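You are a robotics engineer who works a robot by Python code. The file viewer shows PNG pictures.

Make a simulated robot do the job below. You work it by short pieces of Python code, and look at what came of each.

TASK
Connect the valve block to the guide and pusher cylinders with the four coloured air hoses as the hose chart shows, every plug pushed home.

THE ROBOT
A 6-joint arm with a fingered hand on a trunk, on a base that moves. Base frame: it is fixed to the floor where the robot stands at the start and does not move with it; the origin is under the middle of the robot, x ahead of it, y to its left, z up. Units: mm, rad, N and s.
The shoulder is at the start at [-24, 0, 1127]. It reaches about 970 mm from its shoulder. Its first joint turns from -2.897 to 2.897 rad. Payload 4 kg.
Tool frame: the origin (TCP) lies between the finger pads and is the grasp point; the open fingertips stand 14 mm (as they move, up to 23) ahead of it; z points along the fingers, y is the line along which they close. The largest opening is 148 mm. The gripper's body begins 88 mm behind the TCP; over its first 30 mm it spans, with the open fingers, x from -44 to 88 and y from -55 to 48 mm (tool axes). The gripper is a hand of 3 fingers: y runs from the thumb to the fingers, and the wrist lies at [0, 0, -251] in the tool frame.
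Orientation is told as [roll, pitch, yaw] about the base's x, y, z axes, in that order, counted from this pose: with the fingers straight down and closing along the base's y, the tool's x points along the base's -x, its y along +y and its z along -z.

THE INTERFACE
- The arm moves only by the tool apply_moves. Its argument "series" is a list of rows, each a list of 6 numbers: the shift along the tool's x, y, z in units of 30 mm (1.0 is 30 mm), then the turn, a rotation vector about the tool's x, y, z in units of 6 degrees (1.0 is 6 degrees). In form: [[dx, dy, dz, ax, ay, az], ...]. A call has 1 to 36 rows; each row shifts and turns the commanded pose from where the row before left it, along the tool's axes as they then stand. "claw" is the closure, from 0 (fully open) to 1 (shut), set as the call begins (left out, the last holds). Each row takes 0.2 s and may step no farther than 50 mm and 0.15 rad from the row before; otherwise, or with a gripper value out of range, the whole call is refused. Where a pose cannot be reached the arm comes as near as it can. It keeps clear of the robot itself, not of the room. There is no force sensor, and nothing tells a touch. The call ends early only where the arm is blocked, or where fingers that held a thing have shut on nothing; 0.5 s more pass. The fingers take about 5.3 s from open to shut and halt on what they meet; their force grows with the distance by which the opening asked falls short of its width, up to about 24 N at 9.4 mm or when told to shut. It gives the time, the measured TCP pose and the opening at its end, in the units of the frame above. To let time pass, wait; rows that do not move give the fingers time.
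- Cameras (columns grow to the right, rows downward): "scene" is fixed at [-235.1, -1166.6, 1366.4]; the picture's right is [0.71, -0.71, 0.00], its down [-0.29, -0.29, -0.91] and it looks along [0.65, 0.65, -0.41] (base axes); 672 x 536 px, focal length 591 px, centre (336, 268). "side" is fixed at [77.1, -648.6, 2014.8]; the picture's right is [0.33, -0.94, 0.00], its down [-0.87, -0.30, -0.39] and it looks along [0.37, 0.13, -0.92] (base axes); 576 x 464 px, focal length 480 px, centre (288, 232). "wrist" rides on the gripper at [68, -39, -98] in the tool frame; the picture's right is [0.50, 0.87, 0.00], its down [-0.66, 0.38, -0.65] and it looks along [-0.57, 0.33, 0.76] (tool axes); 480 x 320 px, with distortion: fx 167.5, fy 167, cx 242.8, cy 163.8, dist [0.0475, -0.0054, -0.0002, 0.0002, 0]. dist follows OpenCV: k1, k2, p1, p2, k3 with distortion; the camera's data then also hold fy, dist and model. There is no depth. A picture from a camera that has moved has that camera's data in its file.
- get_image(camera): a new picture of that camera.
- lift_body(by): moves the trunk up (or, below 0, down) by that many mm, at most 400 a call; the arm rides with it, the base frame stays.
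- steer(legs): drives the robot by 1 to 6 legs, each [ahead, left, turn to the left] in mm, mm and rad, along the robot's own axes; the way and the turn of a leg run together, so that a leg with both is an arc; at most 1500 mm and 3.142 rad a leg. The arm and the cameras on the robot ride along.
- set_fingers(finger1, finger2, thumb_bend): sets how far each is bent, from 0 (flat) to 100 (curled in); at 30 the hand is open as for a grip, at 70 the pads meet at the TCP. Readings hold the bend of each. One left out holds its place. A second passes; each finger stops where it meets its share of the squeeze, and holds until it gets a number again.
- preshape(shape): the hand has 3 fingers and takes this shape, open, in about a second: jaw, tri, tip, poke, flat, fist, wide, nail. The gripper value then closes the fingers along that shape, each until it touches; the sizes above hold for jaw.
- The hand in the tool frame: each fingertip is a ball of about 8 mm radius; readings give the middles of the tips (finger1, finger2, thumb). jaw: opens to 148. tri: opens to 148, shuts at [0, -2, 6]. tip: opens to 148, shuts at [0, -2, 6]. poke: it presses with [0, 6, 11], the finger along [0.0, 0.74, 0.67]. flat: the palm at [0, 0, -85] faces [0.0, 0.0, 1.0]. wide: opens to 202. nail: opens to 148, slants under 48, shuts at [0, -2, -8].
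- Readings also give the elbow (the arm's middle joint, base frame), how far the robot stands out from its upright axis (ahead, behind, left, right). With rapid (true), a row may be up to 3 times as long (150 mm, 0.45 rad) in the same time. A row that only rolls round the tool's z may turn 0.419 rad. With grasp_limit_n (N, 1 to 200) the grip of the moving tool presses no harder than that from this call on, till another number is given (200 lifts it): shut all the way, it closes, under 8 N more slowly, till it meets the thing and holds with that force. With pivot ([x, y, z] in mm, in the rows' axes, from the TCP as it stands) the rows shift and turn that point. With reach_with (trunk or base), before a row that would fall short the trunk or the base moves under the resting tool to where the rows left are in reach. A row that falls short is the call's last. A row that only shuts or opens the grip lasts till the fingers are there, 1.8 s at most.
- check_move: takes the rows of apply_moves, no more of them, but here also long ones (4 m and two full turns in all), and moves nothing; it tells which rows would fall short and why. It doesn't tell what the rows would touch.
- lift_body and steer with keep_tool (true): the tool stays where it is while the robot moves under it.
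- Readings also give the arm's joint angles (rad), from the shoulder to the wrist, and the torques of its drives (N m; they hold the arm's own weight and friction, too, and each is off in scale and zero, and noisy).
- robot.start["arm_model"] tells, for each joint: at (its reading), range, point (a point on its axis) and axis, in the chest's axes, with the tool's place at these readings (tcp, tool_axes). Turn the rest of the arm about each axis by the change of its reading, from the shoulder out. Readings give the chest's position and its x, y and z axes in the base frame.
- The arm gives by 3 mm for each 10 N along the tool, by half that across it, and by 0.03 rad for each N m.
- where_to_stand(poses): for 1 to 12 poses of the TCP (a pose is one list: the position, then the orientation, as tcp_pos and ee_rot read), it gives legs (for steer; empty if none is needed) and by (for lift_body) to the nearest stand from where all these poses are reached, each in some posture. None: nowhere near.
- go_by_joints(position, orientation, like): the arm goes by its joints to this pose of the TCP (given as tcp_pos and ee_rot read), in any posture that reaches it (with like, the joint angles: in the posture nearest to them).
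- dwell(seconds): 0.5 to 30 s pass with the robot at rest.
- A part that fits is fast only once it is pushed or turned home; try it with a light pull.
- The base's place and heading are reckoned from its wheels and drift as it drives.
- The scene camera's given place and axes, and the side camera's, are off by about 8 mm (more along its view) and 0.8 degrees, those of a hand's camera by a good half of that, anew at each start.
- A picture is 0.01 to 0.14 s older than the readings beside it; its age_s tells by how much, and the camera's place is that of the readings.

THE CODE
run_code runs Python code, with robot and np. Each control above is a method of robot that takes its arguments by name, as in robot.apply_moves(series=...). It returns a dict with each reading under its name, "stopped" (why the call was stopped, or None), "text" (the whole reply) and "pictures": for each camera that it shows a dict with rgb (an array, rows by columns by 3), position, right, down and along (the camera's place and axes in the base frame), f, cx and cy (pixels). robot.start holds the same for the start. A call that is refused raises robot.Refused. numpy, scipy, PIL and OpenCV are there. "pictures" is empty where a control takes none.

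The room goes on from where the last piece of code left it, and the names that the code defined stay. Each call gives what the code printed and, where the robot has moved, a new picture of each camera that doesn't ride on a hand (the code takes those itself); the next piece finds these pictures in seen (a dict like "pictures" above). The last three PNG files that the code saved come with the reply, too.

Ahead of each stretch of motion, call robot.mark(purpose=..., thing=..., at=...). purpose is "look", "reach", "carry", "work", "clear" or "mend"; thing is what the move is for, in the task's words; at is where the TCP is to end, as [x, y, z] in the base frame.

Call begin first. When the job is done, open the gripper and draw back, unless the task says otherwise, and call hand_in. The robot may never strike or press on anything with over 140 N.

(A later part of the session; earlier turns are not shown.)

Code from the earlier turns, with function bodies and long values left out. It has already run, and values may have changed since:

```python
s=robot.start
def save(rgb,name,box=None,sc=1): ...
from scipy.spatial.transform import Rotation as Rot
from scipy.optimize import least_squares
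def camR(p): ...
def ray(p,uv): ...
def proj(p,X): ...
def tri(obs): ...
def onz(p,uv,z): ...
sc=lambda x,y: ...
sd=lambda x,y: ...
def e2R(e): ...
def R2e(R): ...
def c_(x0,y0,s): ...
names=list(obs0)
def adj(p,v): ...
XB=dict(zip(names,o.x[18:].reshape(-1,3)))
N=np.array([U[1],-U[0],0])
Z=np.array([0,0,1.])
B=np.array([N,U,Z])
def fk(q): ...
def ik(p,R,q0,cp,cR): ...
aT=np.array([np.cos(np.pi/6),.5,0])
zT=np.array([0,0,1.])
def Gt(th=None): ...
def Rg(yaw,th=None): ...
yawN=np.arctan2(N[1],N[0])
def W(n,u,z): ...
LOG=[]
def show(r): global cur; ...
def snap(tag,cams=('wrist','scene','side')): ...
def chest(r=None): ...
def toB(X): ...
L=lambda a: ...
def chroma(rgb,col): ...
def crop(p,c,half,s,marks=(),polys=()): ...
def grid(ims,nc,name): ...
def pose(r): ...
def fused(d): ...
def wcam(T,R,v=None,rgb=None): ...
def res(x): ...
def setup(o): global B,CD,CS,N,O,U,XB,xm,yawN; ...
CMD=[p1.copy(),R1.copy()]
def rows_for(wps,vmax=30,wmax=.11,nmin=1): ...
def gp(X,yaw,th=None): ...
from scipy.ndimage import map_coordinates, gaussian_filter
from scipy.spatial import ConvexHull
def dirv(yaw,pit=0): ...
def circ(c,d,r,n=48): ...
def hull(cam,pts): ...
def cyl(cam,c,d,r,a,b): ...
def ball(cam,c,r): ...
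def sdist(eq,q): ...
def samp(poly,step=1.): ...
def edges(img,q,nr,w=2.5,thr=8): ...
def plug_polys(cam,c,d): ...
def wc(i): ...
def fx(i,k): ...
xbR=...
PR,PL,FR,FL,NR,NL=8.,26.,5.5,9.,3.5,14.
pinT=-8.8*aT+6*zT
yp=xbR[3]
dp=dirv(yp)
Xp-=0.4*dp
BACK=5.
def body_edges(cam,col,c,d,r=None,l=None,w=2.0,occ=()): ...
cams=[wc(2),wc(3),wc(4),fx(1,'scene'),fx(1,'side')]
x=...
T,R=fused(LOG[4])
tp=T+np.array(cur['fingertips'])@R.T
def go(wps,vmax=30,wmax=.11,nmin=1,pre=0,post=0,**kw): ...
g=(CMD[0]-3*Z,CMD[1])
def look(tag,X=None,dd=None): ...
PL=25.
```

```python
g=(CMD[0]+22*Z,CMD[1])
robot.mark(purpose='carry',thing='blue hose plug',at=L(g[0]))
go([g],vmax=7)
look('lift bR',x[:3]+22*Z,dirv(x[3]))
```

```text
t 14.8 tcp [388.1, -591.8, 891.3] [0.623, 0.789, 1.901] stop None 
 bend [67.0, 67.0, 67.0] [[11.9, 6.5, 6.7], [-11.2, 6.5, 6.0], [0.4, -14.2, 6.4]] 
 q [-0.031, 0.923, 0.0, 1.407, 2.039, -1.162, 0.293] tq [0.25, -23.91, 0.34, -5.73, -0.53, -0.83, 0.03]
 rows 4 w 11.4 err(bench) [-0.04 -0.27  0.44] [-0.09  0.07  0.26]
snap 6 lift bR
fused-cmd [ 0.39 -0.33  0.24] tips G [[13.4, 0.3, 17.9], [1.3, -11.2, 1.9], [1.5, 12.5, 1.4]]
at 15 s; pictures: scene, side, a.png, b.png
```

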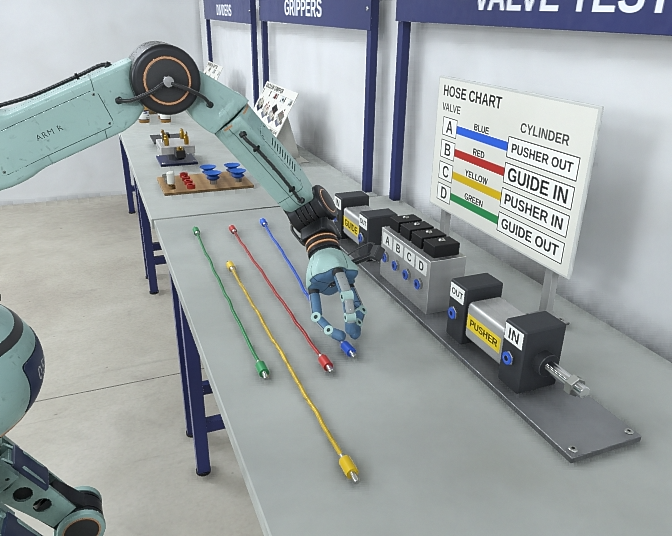

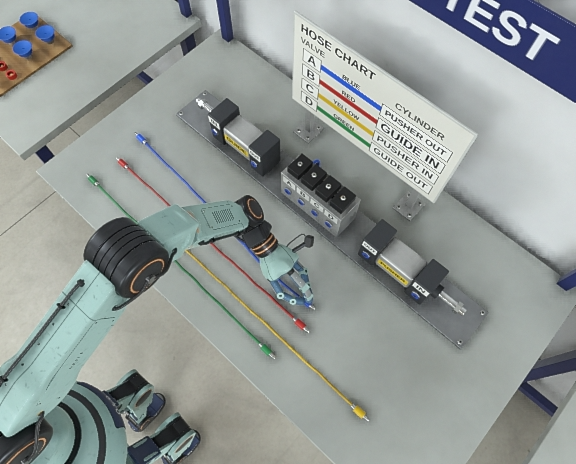

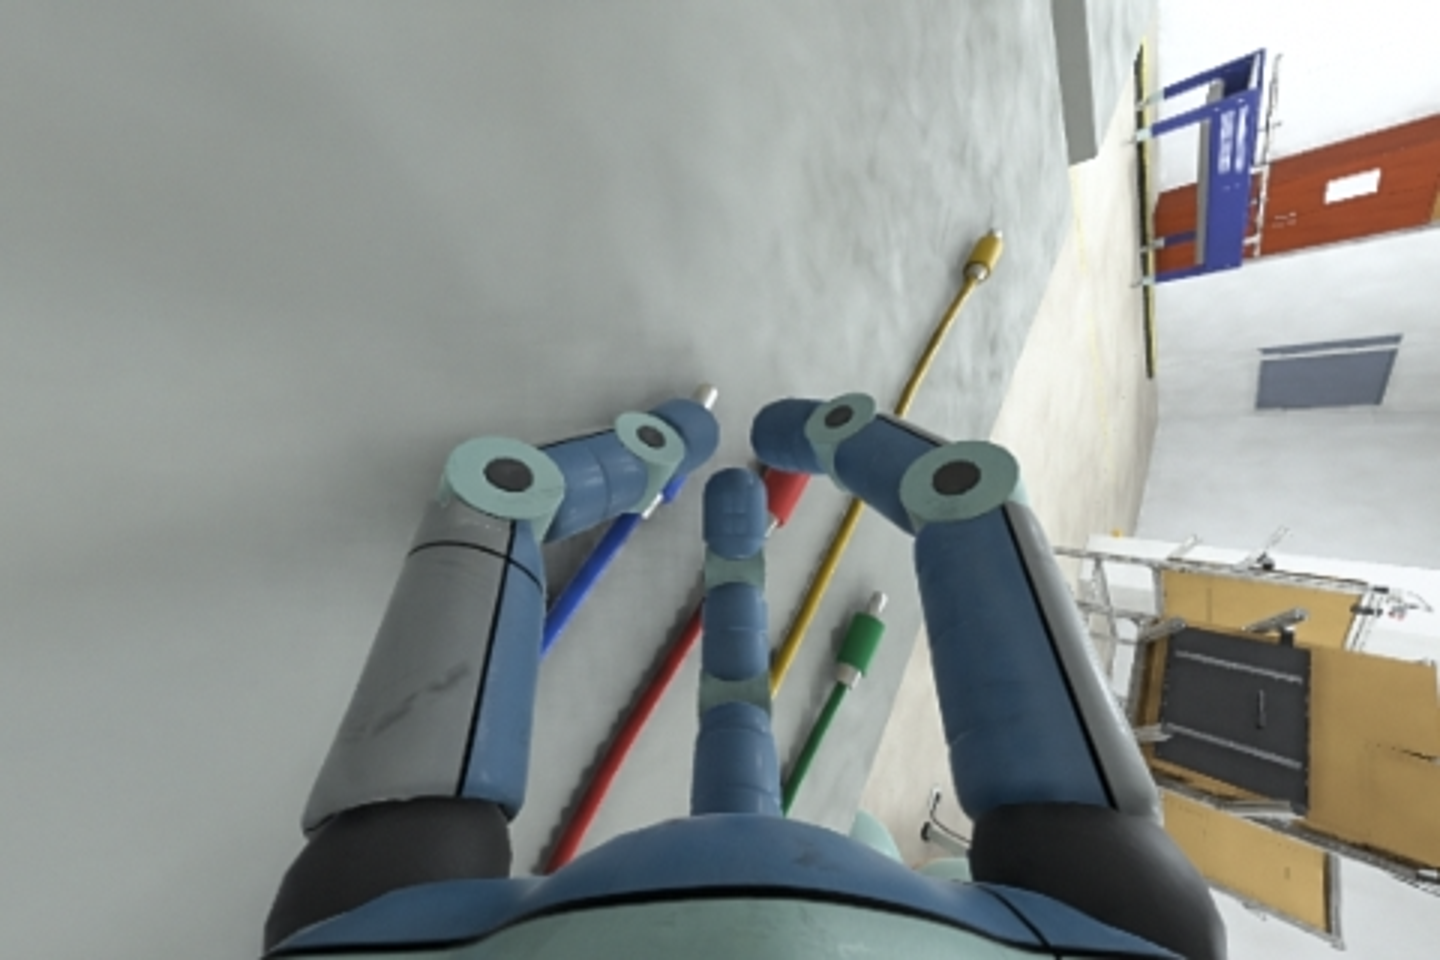

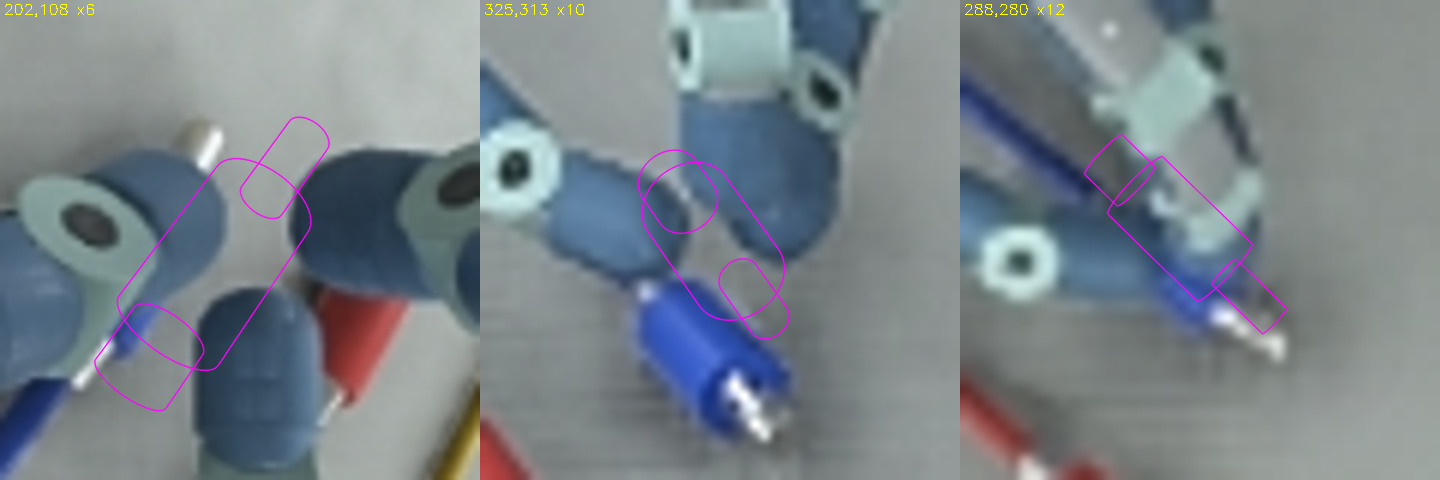

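```python
robot.mark(purpose='mend',thing='blue hose plug',at=L(CMD[0]))
r=show(robot.set_fingers(finger1=58,finger2=55,thumb_bend=70))
i=look('reopen')
def fit_plug(cams,col,X,yaw,pit=0,zfix=None,sig=.4,freepit=False,occ=None,it=4,prior=None):
    n=len(cams);x=np.r_[X,yaw,pit,np.zeros(2*n)];x0=x.copy()
    for k in range(it):
        E=[body_edges(c,col,x[:3],dirv(x[3],x[4]),w=3 if k==0 else 2,occ=occ[j] if occ else ()) for j,c in enumerate(cams)]
        def f(x):
            r=[sdist(cyl(c,x[:3],dirv(x[3],x[4]),PR-.1,-PL/2,PL/2)[1],e+x[5+2*j:7+2*j])/.5 for j,(c,e) in enumerate(zip(cams,E)) if len(e)]+[x[5:]/sig,[(x[4]-pit)/(.2 if freepit else .001)],(x[:4]-x0[:4])/[20,20,20,1]]
            if zfix is not None: r.append([(x[2]-zfix)/.1])
            return np.concatenate(r)
        x=least_squares(f,x,loss='soft_l1',x_scale=[1,1,1,.05,.05]+[1]*(2*n)).x
    print('plug',x[:3],toB(x[:3]),'yaw',np.degrees(x[3]-yawN),'pit',np.degrees(x[4]),'off',x[5:],[len(e) for e in E]);return x[:3],x[3],x[4]
ZP=856.8
Xp,yp,_=fit_plug([fx(i,'scene')],'b',x[:3],x[3],zfix=ZP)
fit_plug([fx(1,'scene')],'b',x[:3],x[3],zfix=ZP)
```

```text
t 15.9 tcp [388.0, -591.9, 891.5] [0.623, 0.789, 1.901] stop None 
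 bend [57.0, 55.0, 70.0] [[26.9, 16.7, 5.5], [-30.6, 18.1, 6.5], [0.7, -7.9, 6.3]] 
 q [-0.031, 0.922, 0.0, 1.407, 2.039, -1.162, 0.293] tq [0.29, -23.71, 0.17, -5.79, -0.54, -0.75, 0.03]
snap 7 reopen
fused-cmd [ 0.4  -0.44  0.54] tips G [[22.8, -1.0, 33.4], [-4.6, -31.0, -7.4], [3.4, 7.2, 4.3]]
plug [ 384.43 -598.48  856.8 ] [-173.68 -153.83  -54.24] yaw -87.13452838154859 pit 1.8560661902695975e-05 off [ 0.   -0.01] [20]
plug [ 386.27 -597.51  856.8 ] [-172.38 -152.2   -54.24] yaw -92.99985202875267 pit 1.977055445297947e-05 off [-0.   -0.01] [21]
at 16 s; pictures: scene, side, a.png, b.png
```

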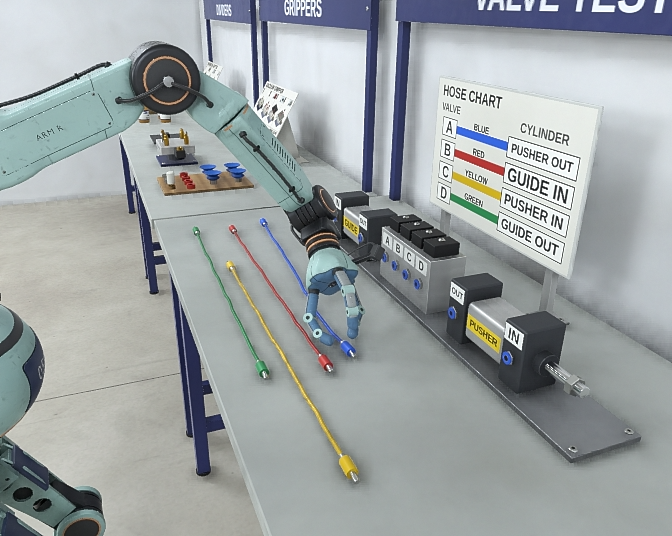

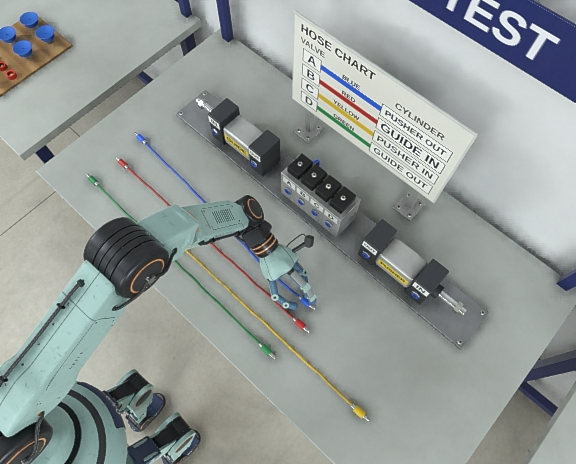

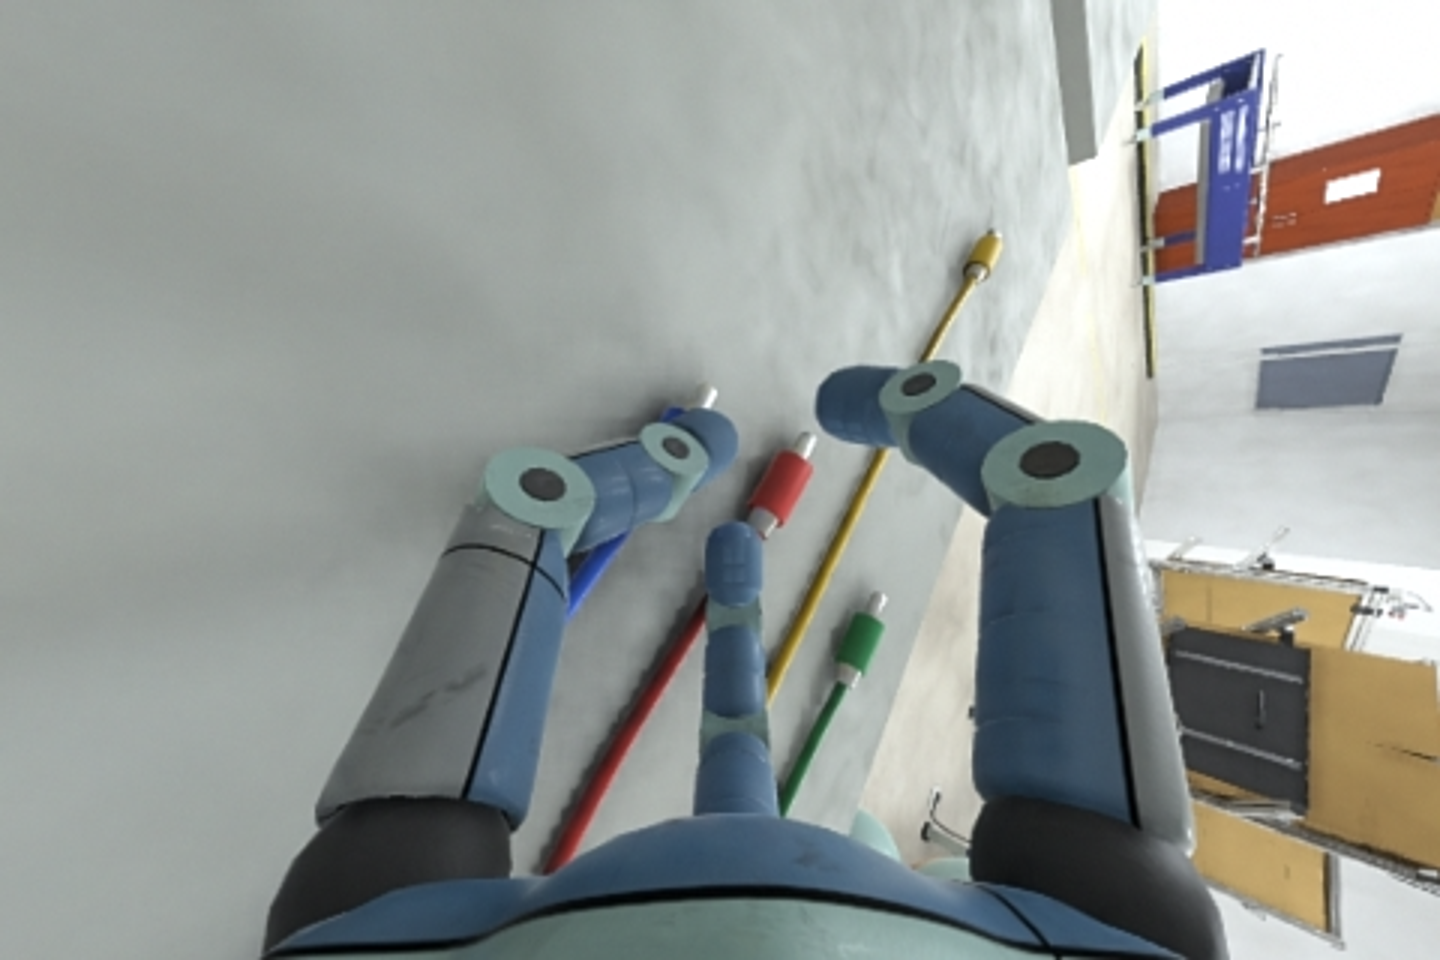

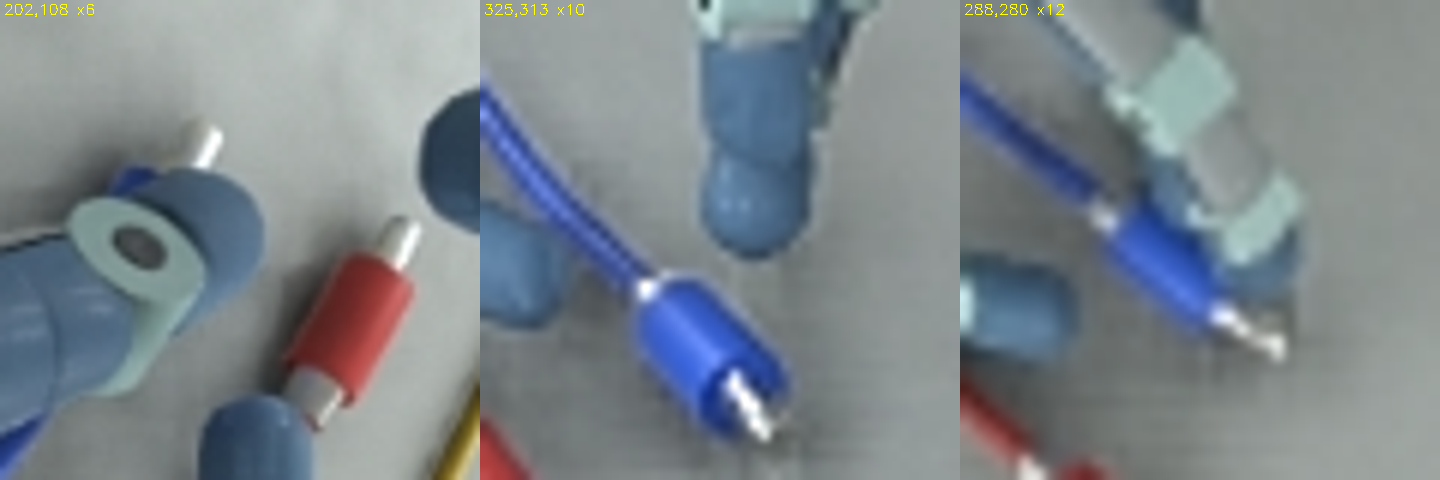

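```python
thT=np.array([0.4,-8,6.]);f2T=np.array([-21.8,12.6,6.]);pinT=(thT+f2T)/2
leftT=(thT-f2T)/np.linalg.norm(thT-f2T);aT=np.cross(zT,leftT);TH=np.radians(50)
Xp=np.array([383.8,-597.9,ZP]);dp=dirv(yp);lp=np.cross(Z,dp)
g0=gp(Xp-BACK*dp+3.5*lp+17*Z,yp);g=gp(Xp-BACK*dp+2.5*lp+1.8*Z,yp)
robot.mark(purpose='mend',thing='blue hose plug',at=L(g[0]))
go([g0,g],vmax=7,wmax=.08)
i=look('at bR',Xp,dp)
```

```text
t 18.1 tcp [396.0, -594.8, 867.4] [0.721, 0.549, 2.241] stop None 
 bend [57.0, 56.0, 70.0] [[26.9, 16.7, 5.5], [-30.2, 19.1, 4.9], [0.7, -7.9, 6.3]] 
 q [-0.01, 0.913, 0.0, 1.454, 2.014, -1.014, -0.037] tq [0.31, -22.78, 0.2, -5.05, -0.18, -0.42, 0.03]
 rows 9 w 21.4 err(bench) [-1.68  1.16  0.66] [-0.15  0.02  0.01]
snap 8 at bR
fused-cmd [-1.13  0.45  0.85] tips G [[22.8, 17.8, 28.0], [-1.5, -25.7, -0.0], [0.4, 15.3, 0.0]]
at 18 s; pictures: scene, side, a.png, b.png
```

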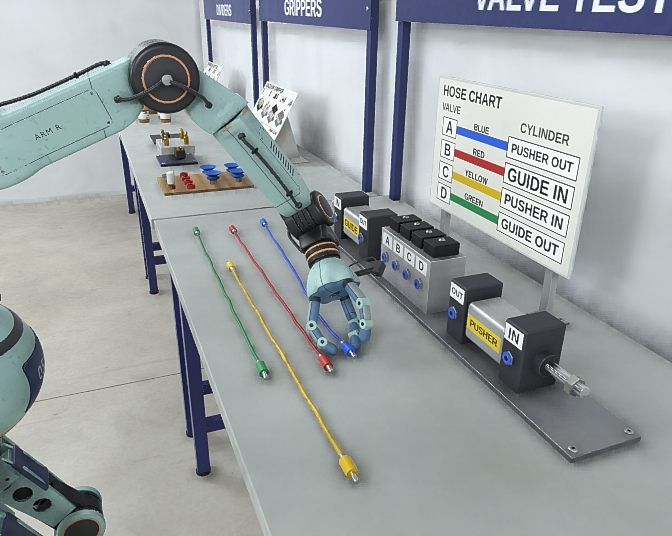

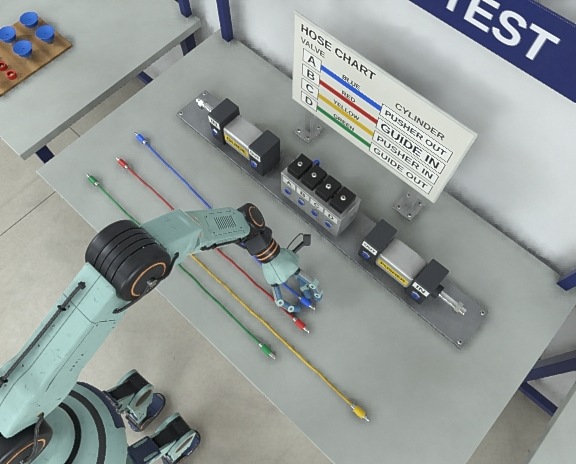

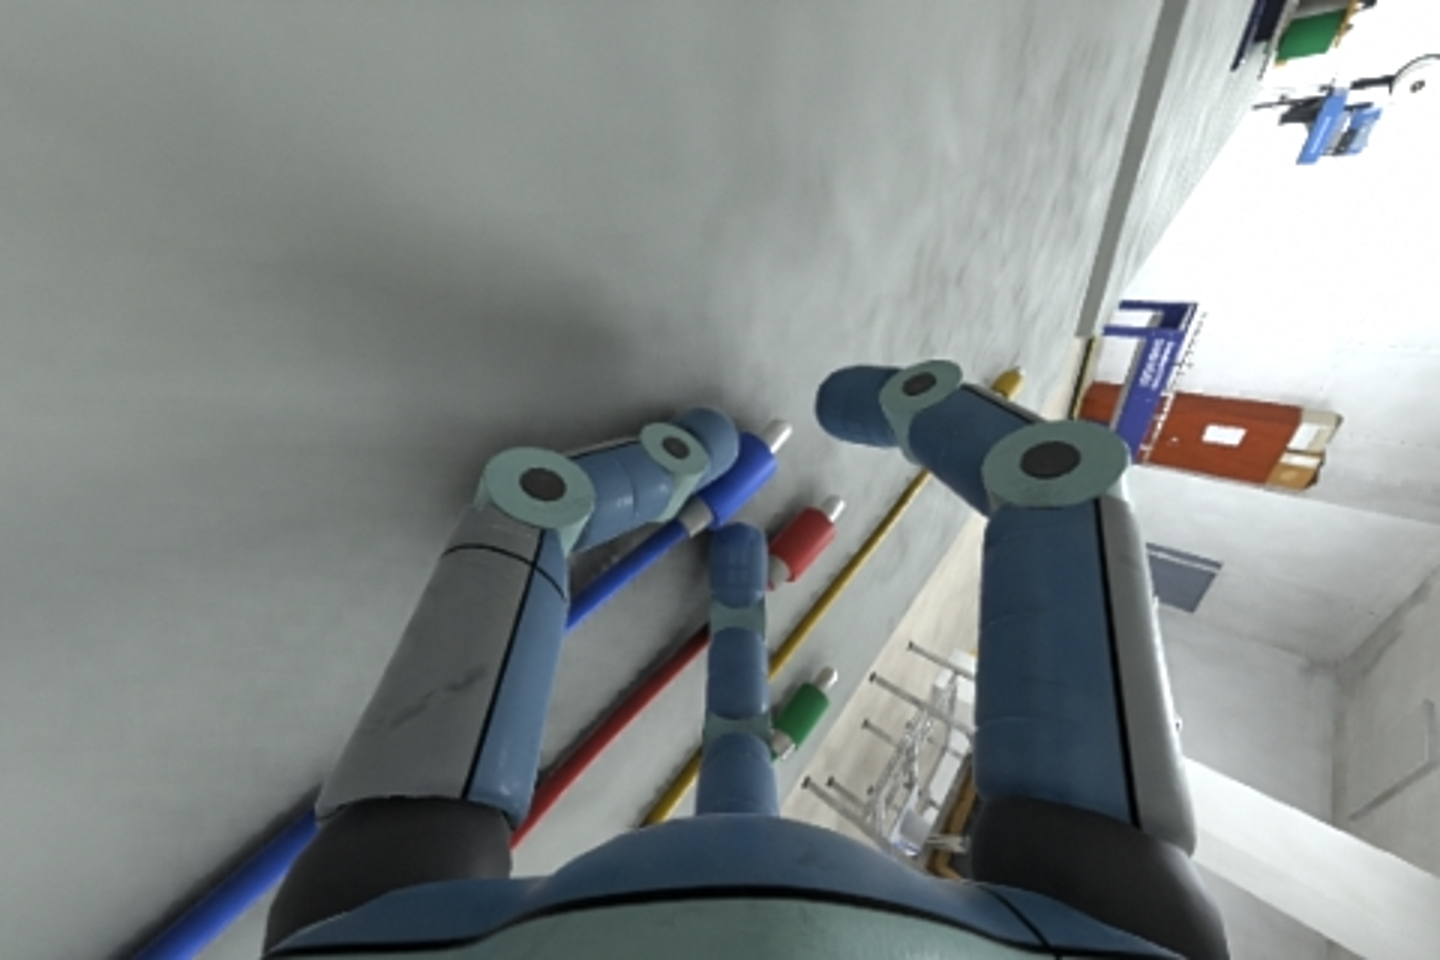

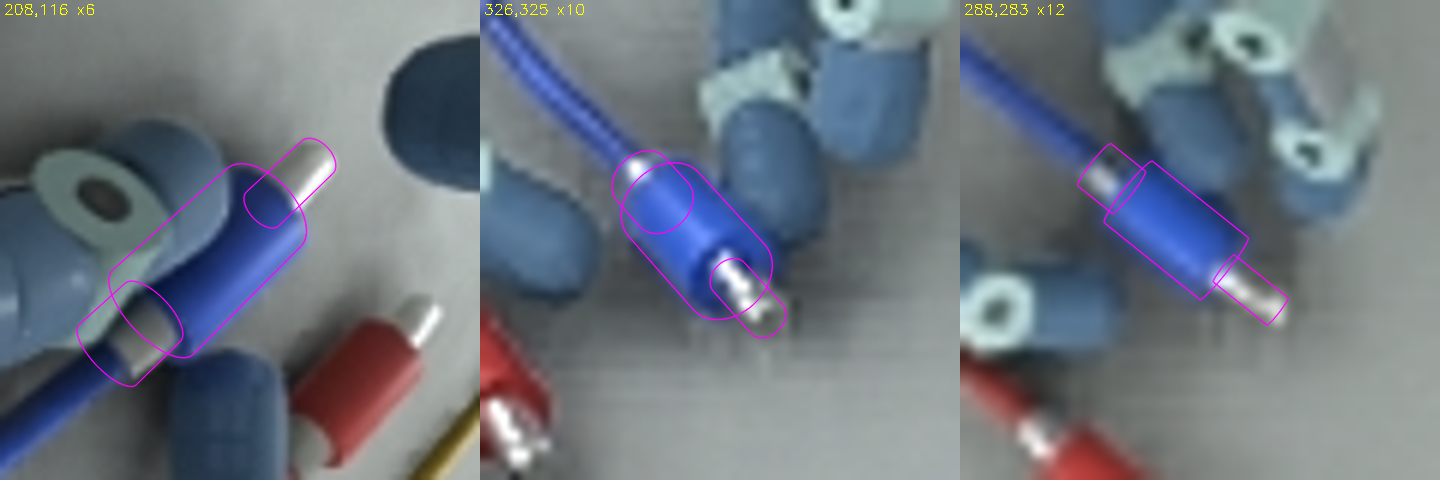

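```python
go([(CMD[0]-1.2*Z,CMD[1])])
print(((np.array(cur['fingertips'])-pinT)@Gt()).round(1).tolist())
r=show(robot.set_fingers(finger2=64))
i=look('grip bR',Xp,dp)
```

```text
t 18.8 tcp [397.5, -596.4, 868.0] [0.723, 0.546, 2.242] stop None 
 bend [57.0, 55.0, 70.0] [[26.9, 16.7, 5.5], [-29.9, 18.2, 5.9], [0.7, -7.9, 6.3]] 
 q [-0.009, 0.915, 0.0, 1.449, 2.016, -1.018, -0.045] tq [0.42, -19.57, 0.29, -4.07, 0.49, 0.34, 0.2]
 rows 1 w 21.4 err(bench) [0.34 0.3  2.46] [-0.16  0.22  0.01]
[[22.8, 17.8, 28.0], [-1.0, -24.9, -1.0], [0.4, 15.3, 0.0]]
t 20.1 tcp [396.4, -595.8, 867.9] [0.723, 0.546, 2.242] stop None 
 bend [57.0, 61.0, 70.0] [[26.9, 16.7, 5.5], [-20.3, 13.4, 9.5], [0.7, -7.9, 6.3]] 
 q [-0.01, 0.916, 0.0, 1.45, 2.016, -1.019, -0.04] tq [0.33, -20.93, 0.2, -4.82, -0.23, 0.57, 0.17]
snap 9 grip bR
fused-cmd [-1.07  0.13  2.12] tips G [[22.8, 17.8, 28.0], [3.7, -14.6, -1.0], [0.4, 15.3, 0.0]]
at 20 s; pictures: scene, side, a.png, b.png
```

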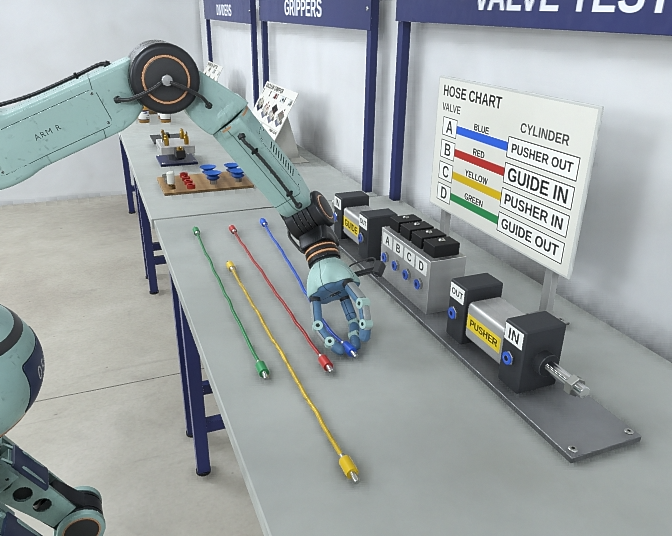

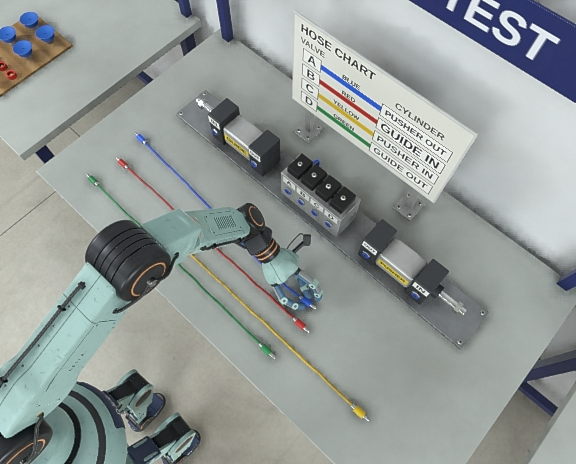

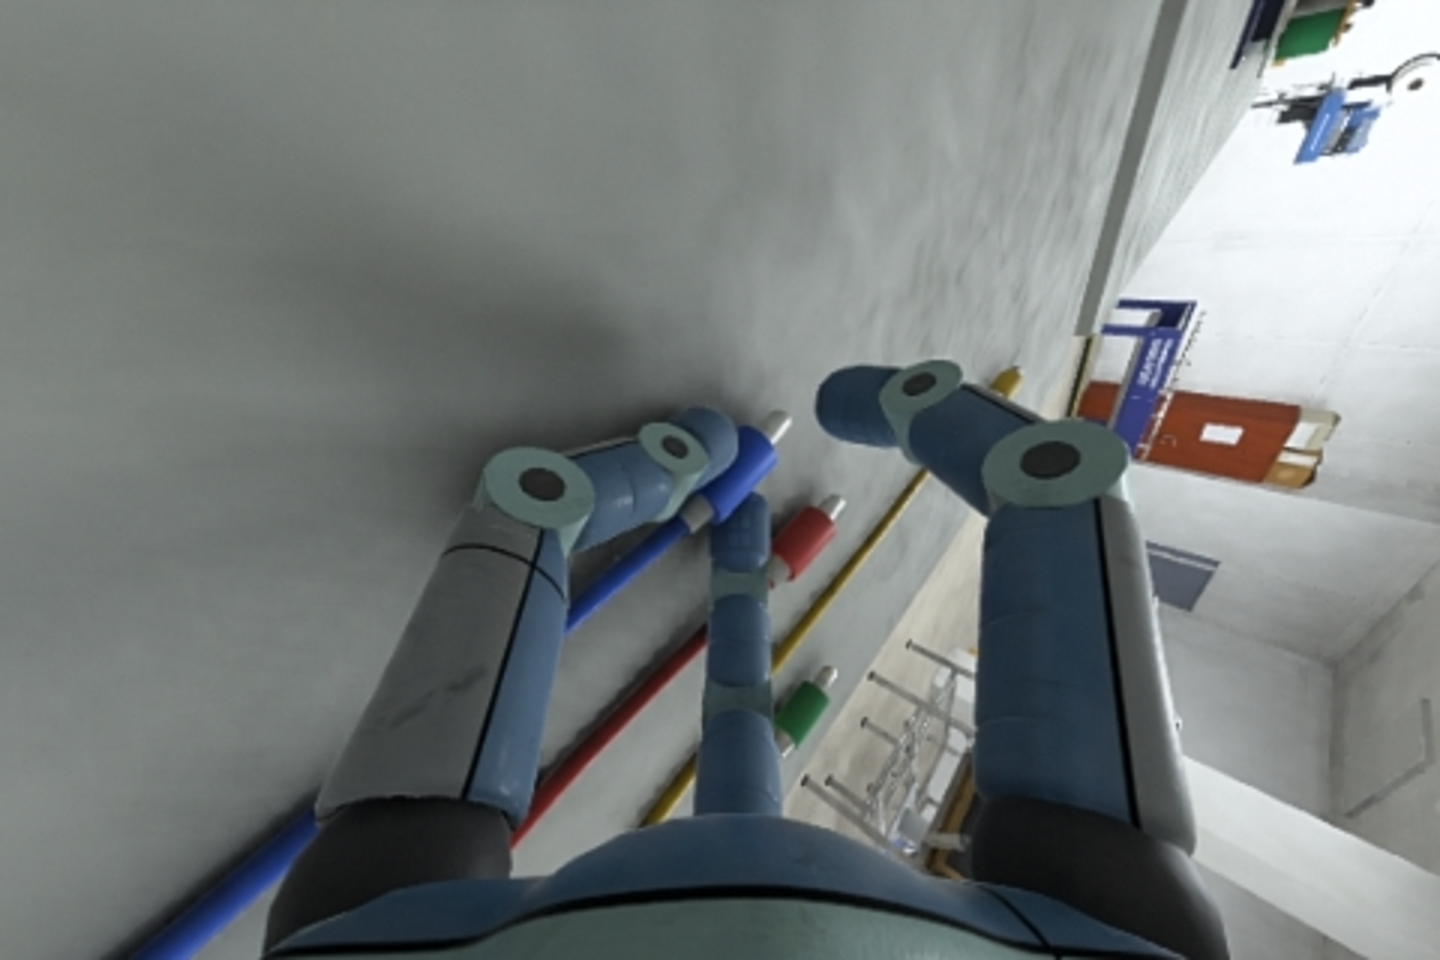

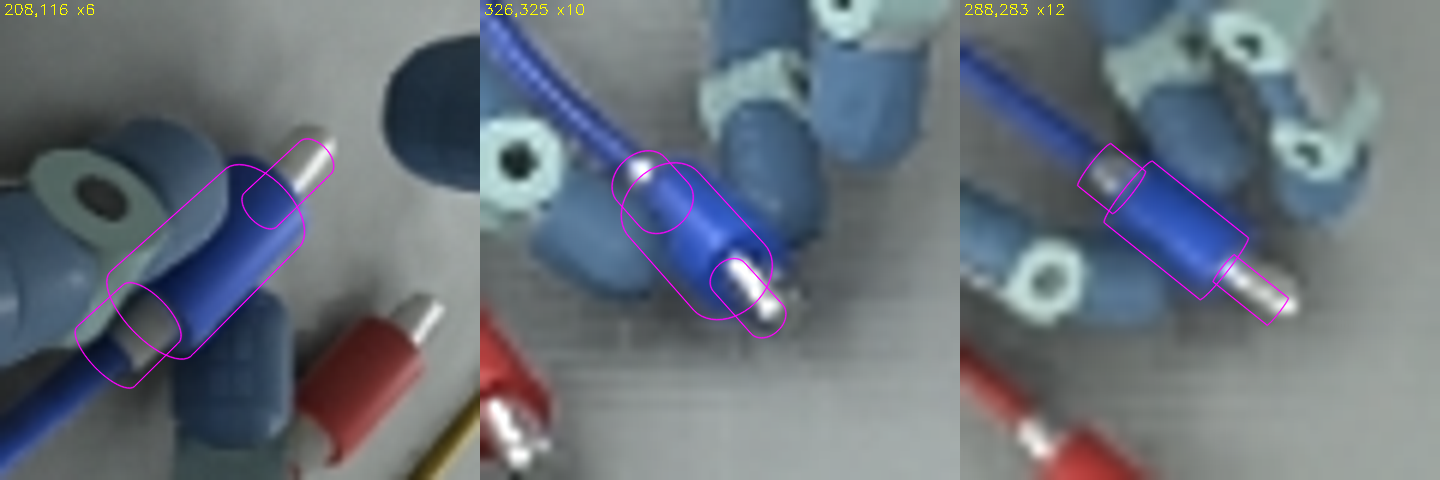

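```python
g=(CMD[0]+25*Z,CMD[1])
robot.mark(purpose='carry',thing='blue hose plug',at=L(g[0]))
go([g],vmax=7)
i=look('lift bR',Xp+23*Z,dp)
```

```text
t 21.5 tcp [396.8, -596.9, 890.0] [0.718, 0.549, 2.239] stop None 
 bend [57.0, 59.0, 70.0] [[26.9, 16.7, 5.5], [-22.6, 5.8, 12.8], [0.2, -10.8, 6.4]] 
 q [-0.009, 0.866, 0.0, 1.47, 2.03, -1.026, -0.068] tq [0.3, -22.76, 0.21, -5.71, -0.43, -0.76, 0.02]
 rows 5 w 22.6 err(bench) [-0.1  -0.44 -0.54] [-0.02 -0.05 -0.01]
snap 10 lift bR
fused-cmd [-0.33 -0.52 -0.34] tips G [[22.8, 17.8, 28.0], [1.7, -11.1, -8.6], [-1.1, 16.9, -1.9]]
at 22 s; pictures: scene, side, a.png, b.png
```

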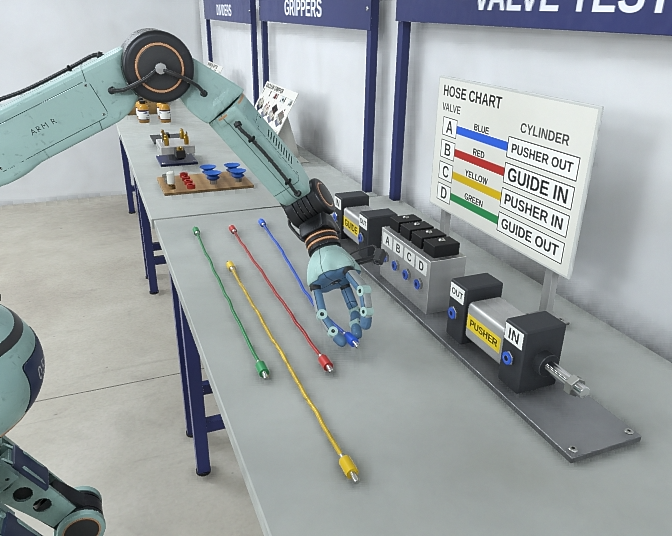

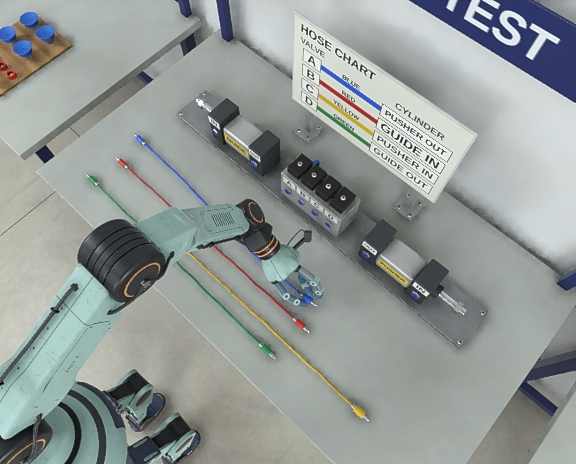

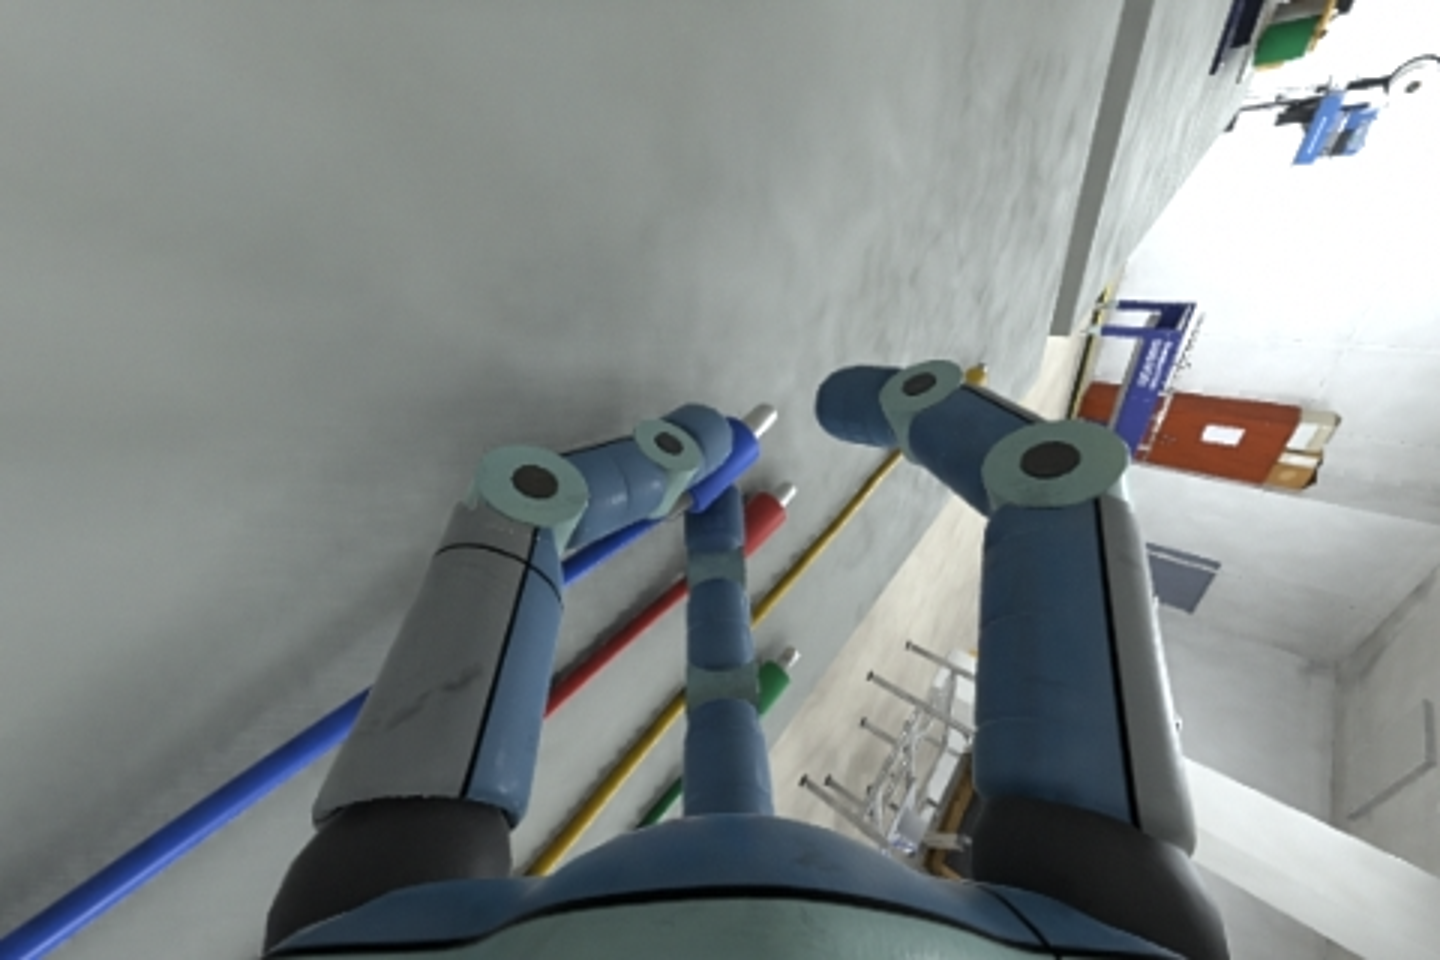

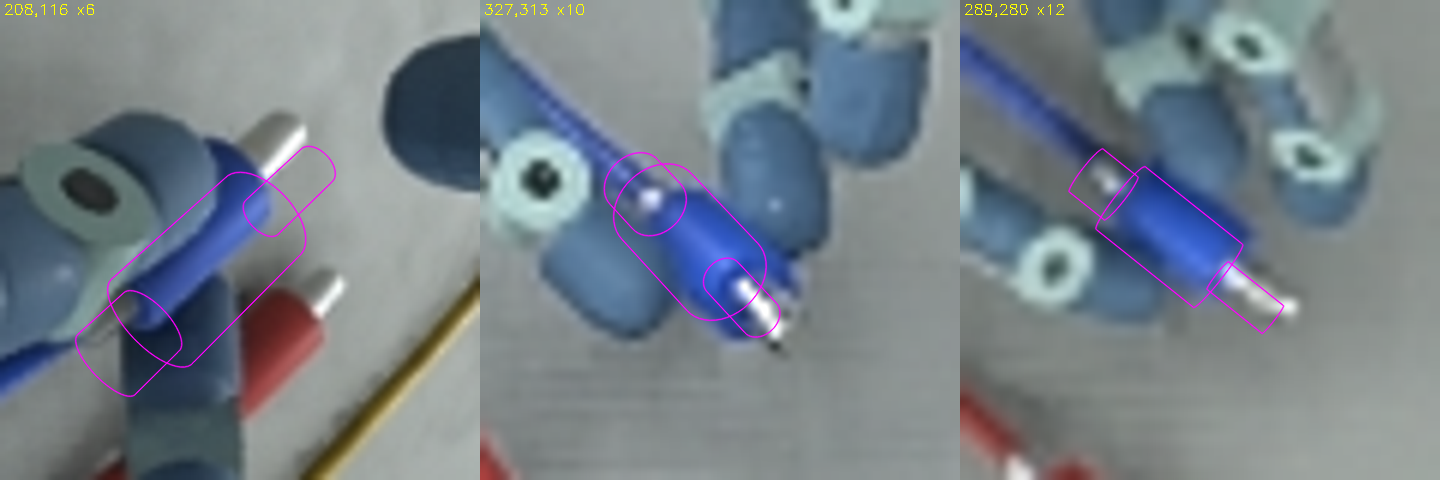

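```python
def occs(i,cam,X):
    d=LOG[i];T,R=fused(d);tp=np.array(d['r']['fingertips']);out=[]
    for j,(an,sl) in enumerate([(30,35),(150,25),(-90,18)]):
        e=dirv(np.radians(an));dj=tp[j]+21*(e*np.sin(np.radians(sl))-zT*np.cos(np.radians(sl)));kn=dj+33*(e*.62-zT*.78)
        for a,b,ra,rb in [(tp[j],dj,9,10),(dj,kn,10.5,11)]:
            A,Bq=T+R@a,T+R@b
            if min(np.linalg.norm(A-cam['position']),np.linalg.norm(Bq-cam['position']))>np.linalg.norm(X-cam['position'])+4 or (j==1 and 'dist' in cam): continue
            out.append(ConvexHull(np.r_[ball(cam,A,ra)[0],ball(cam,Bq,rb)[0]]).equations)
    return out
def cams_of(i): return [wc(i),fx(i,'scene'),fx(i,'side')]
def viz(cams,X,dd,name='b.png',extra=None):
    ims=[]
    for ov in (0,1):
        for cam,h,s_ in zip(cams,(30,20,15),(8,12,16)):
            ims.append(crop(cam,proj(cam,X+5*dd),h,s_,(),(plug_polys(cam,X,dd)+(extra(cam) if extra else [])) if ov else ()))
    grid(ims,3,name)
def inG(i,X,dd):
    T,R=fused(LOG[i]);g=(R.T@(X-T)-pinT)@Gt();e=(R.T@dd)@Gt();print('in G',g,'yaw',np.degrees(np.arctan2(e[1],e[0])).round(1),'pit',np.degrees(np.arcsin(e[2])).round(1),'tip',g+e*(PL/2+NL));return g,e
cams=cams_of(i);Xg=Xp+19*Z+3*lp+2*dp
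Xh,yh,ph=fit_plug(cams,'b',Xg,yp+.03,0,freepit=True,occ=[occs(i,c,Xg) for c in cams])
g_,e_=inG(i,Xh,dirv(yh,ph));viz(cams,Xh,dirv(yh,ph))
for t in ((np.array(cur['fingertips'])-pinT)@Gt())[1:]:
    v=t-g_;v2=v-e_*(v@e_);print(v@e_,v2,np.linalg.norm(v2))
```

```text
plug [ 387.87 -599.74  874.44] [-170.03 -153.6   -36.6 ] yaw -83.63514563020262 pit 2.563466099736937 off [ 0.02 -0.08 -0.29  0.02  0.11 -0.17] [40, 17, 5]
in G [ 4.75  2.3  -7.62] yaw 3.4 pit 2.6 tip [31.18  3.88 -6.43]
-3.933381458072566 [  0.82 -13.17  -0.81] 13.223736258808655
-4.716549836815892 [-1.15 14.88  5.89] 16.044104155077488
at 22 s; pictures: b.png
```

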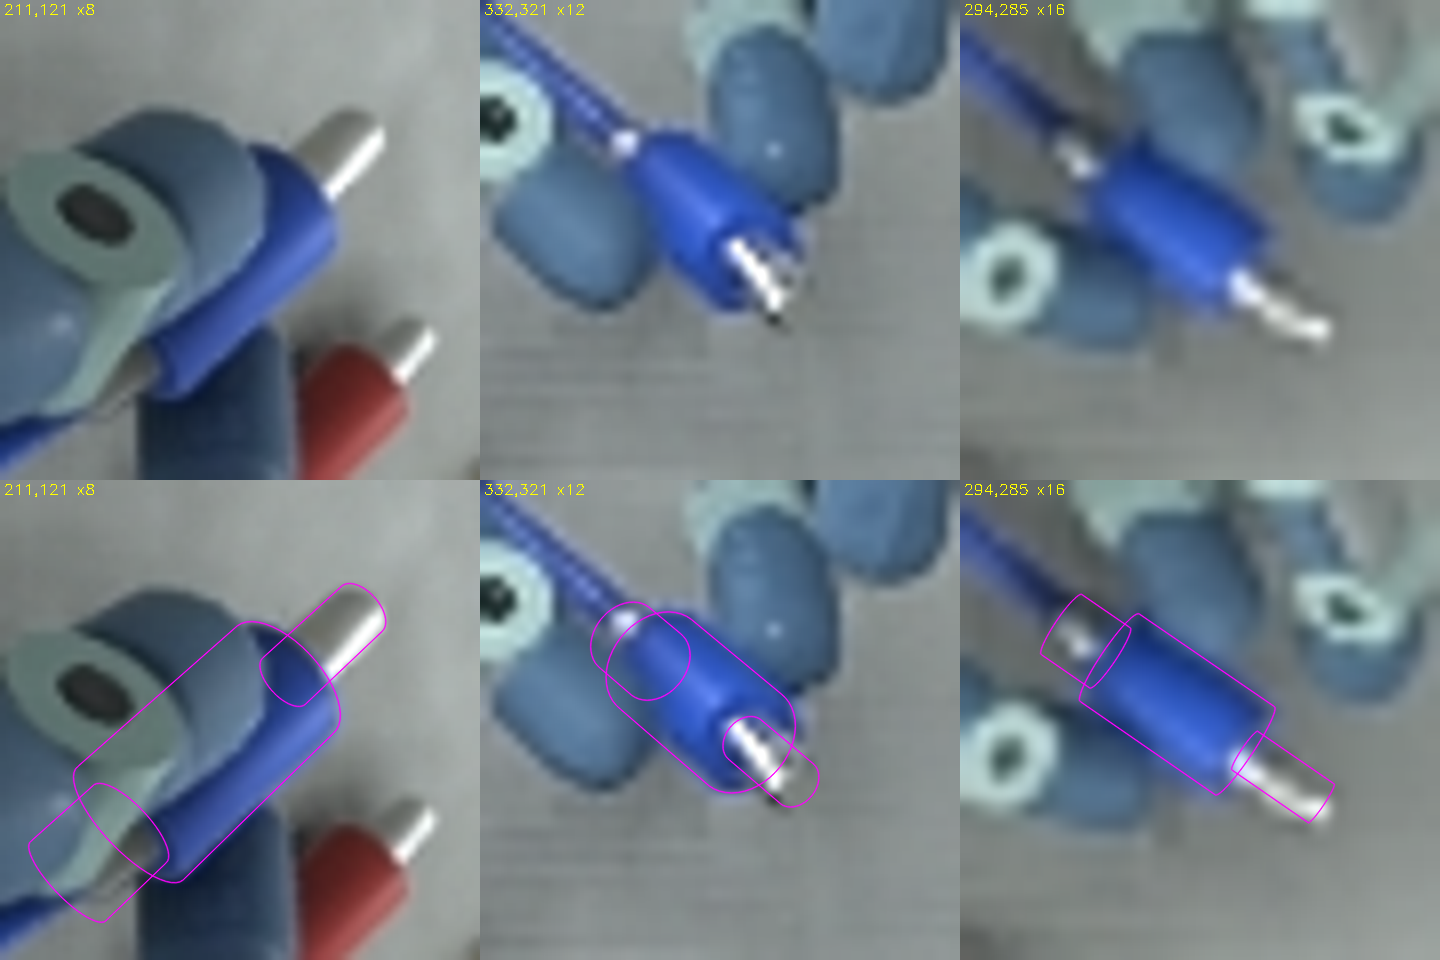

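```python
TIP=PL/2+NL
def held(g,e): return dict(c=pinT+Gt()@g,d=Gt()@e)
H=held(g_,e_)
def minrot(a,b):
    v=np.cross(a,b);n=np.linalg.norm(v);return np.eye(3) if n<1e-9 else Rot.from_rotvec(v/n*np.arctan2(n,a@b)).as_matrix()
def tip_pose(X,yaw=None,pit=0,R=None):
    yaw=yawN if yaw is None else yaw
    if R is None: R=Rg(yaw);R=minrot(R@H['d'],dirv(yaw,pit))@R
    return np.array(X)-R@(H['c']+TIP*H['d']),R
PORT={k:XB[k].copy() for k in names[:8]}
g1=gp(W(-135,-168,5),yawN-.8);g=tip_pose(PORT['PO']-35*N+3*Z)
robot.mark(purpose='carry',thing='blue hose plug to pusher OUT',at=L(g[0]))
go([g1,g],vmax=15,wmax=.085)
i=look('pre PO')
def cur_plug(i): T,R=fused(LOG[i]);return T+R@H['c'],R@H['d']
def port_polys(P): return lambda cam:[proj(cam,circ(P,N,10)),proj(cam,circ(P,N,4))]
viz(cams_of(i),*cur_plug(i),extra=port_polys(PORT['PO']))
```

```text
t 26.6 tcp [469.8, -667.2, 929.2] [0.676, 0.523, -2.603] stop None 
 bend [57.0, 63.0, 70.0] [[26.9, 16.7, 5.5], [-18.3, 1.4, 11.7], [-0.1, -7.9, 6.0]] 
 q [0.396, 0.712, 0.0, 1.655, -1.058, -0.312, 1.595] tq [1.24, -21.97, 0.26, -6.48, 0.17, -0.71, 0.08]
 rows 22 w 21.4 err(bench) [-1.13  0.35 -0.99] [-0.07 -0.04  0.07]
snap 11 pre PO
fused-cmd [-0.03  0.99 -0.32] tips G [[22.8, 17.8, 28.0], [0.6, -5.0, -8.1], [-0.2, 14.7, -0.2]]
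at 27 s; pictures: scene, side, a.png, b.png
```

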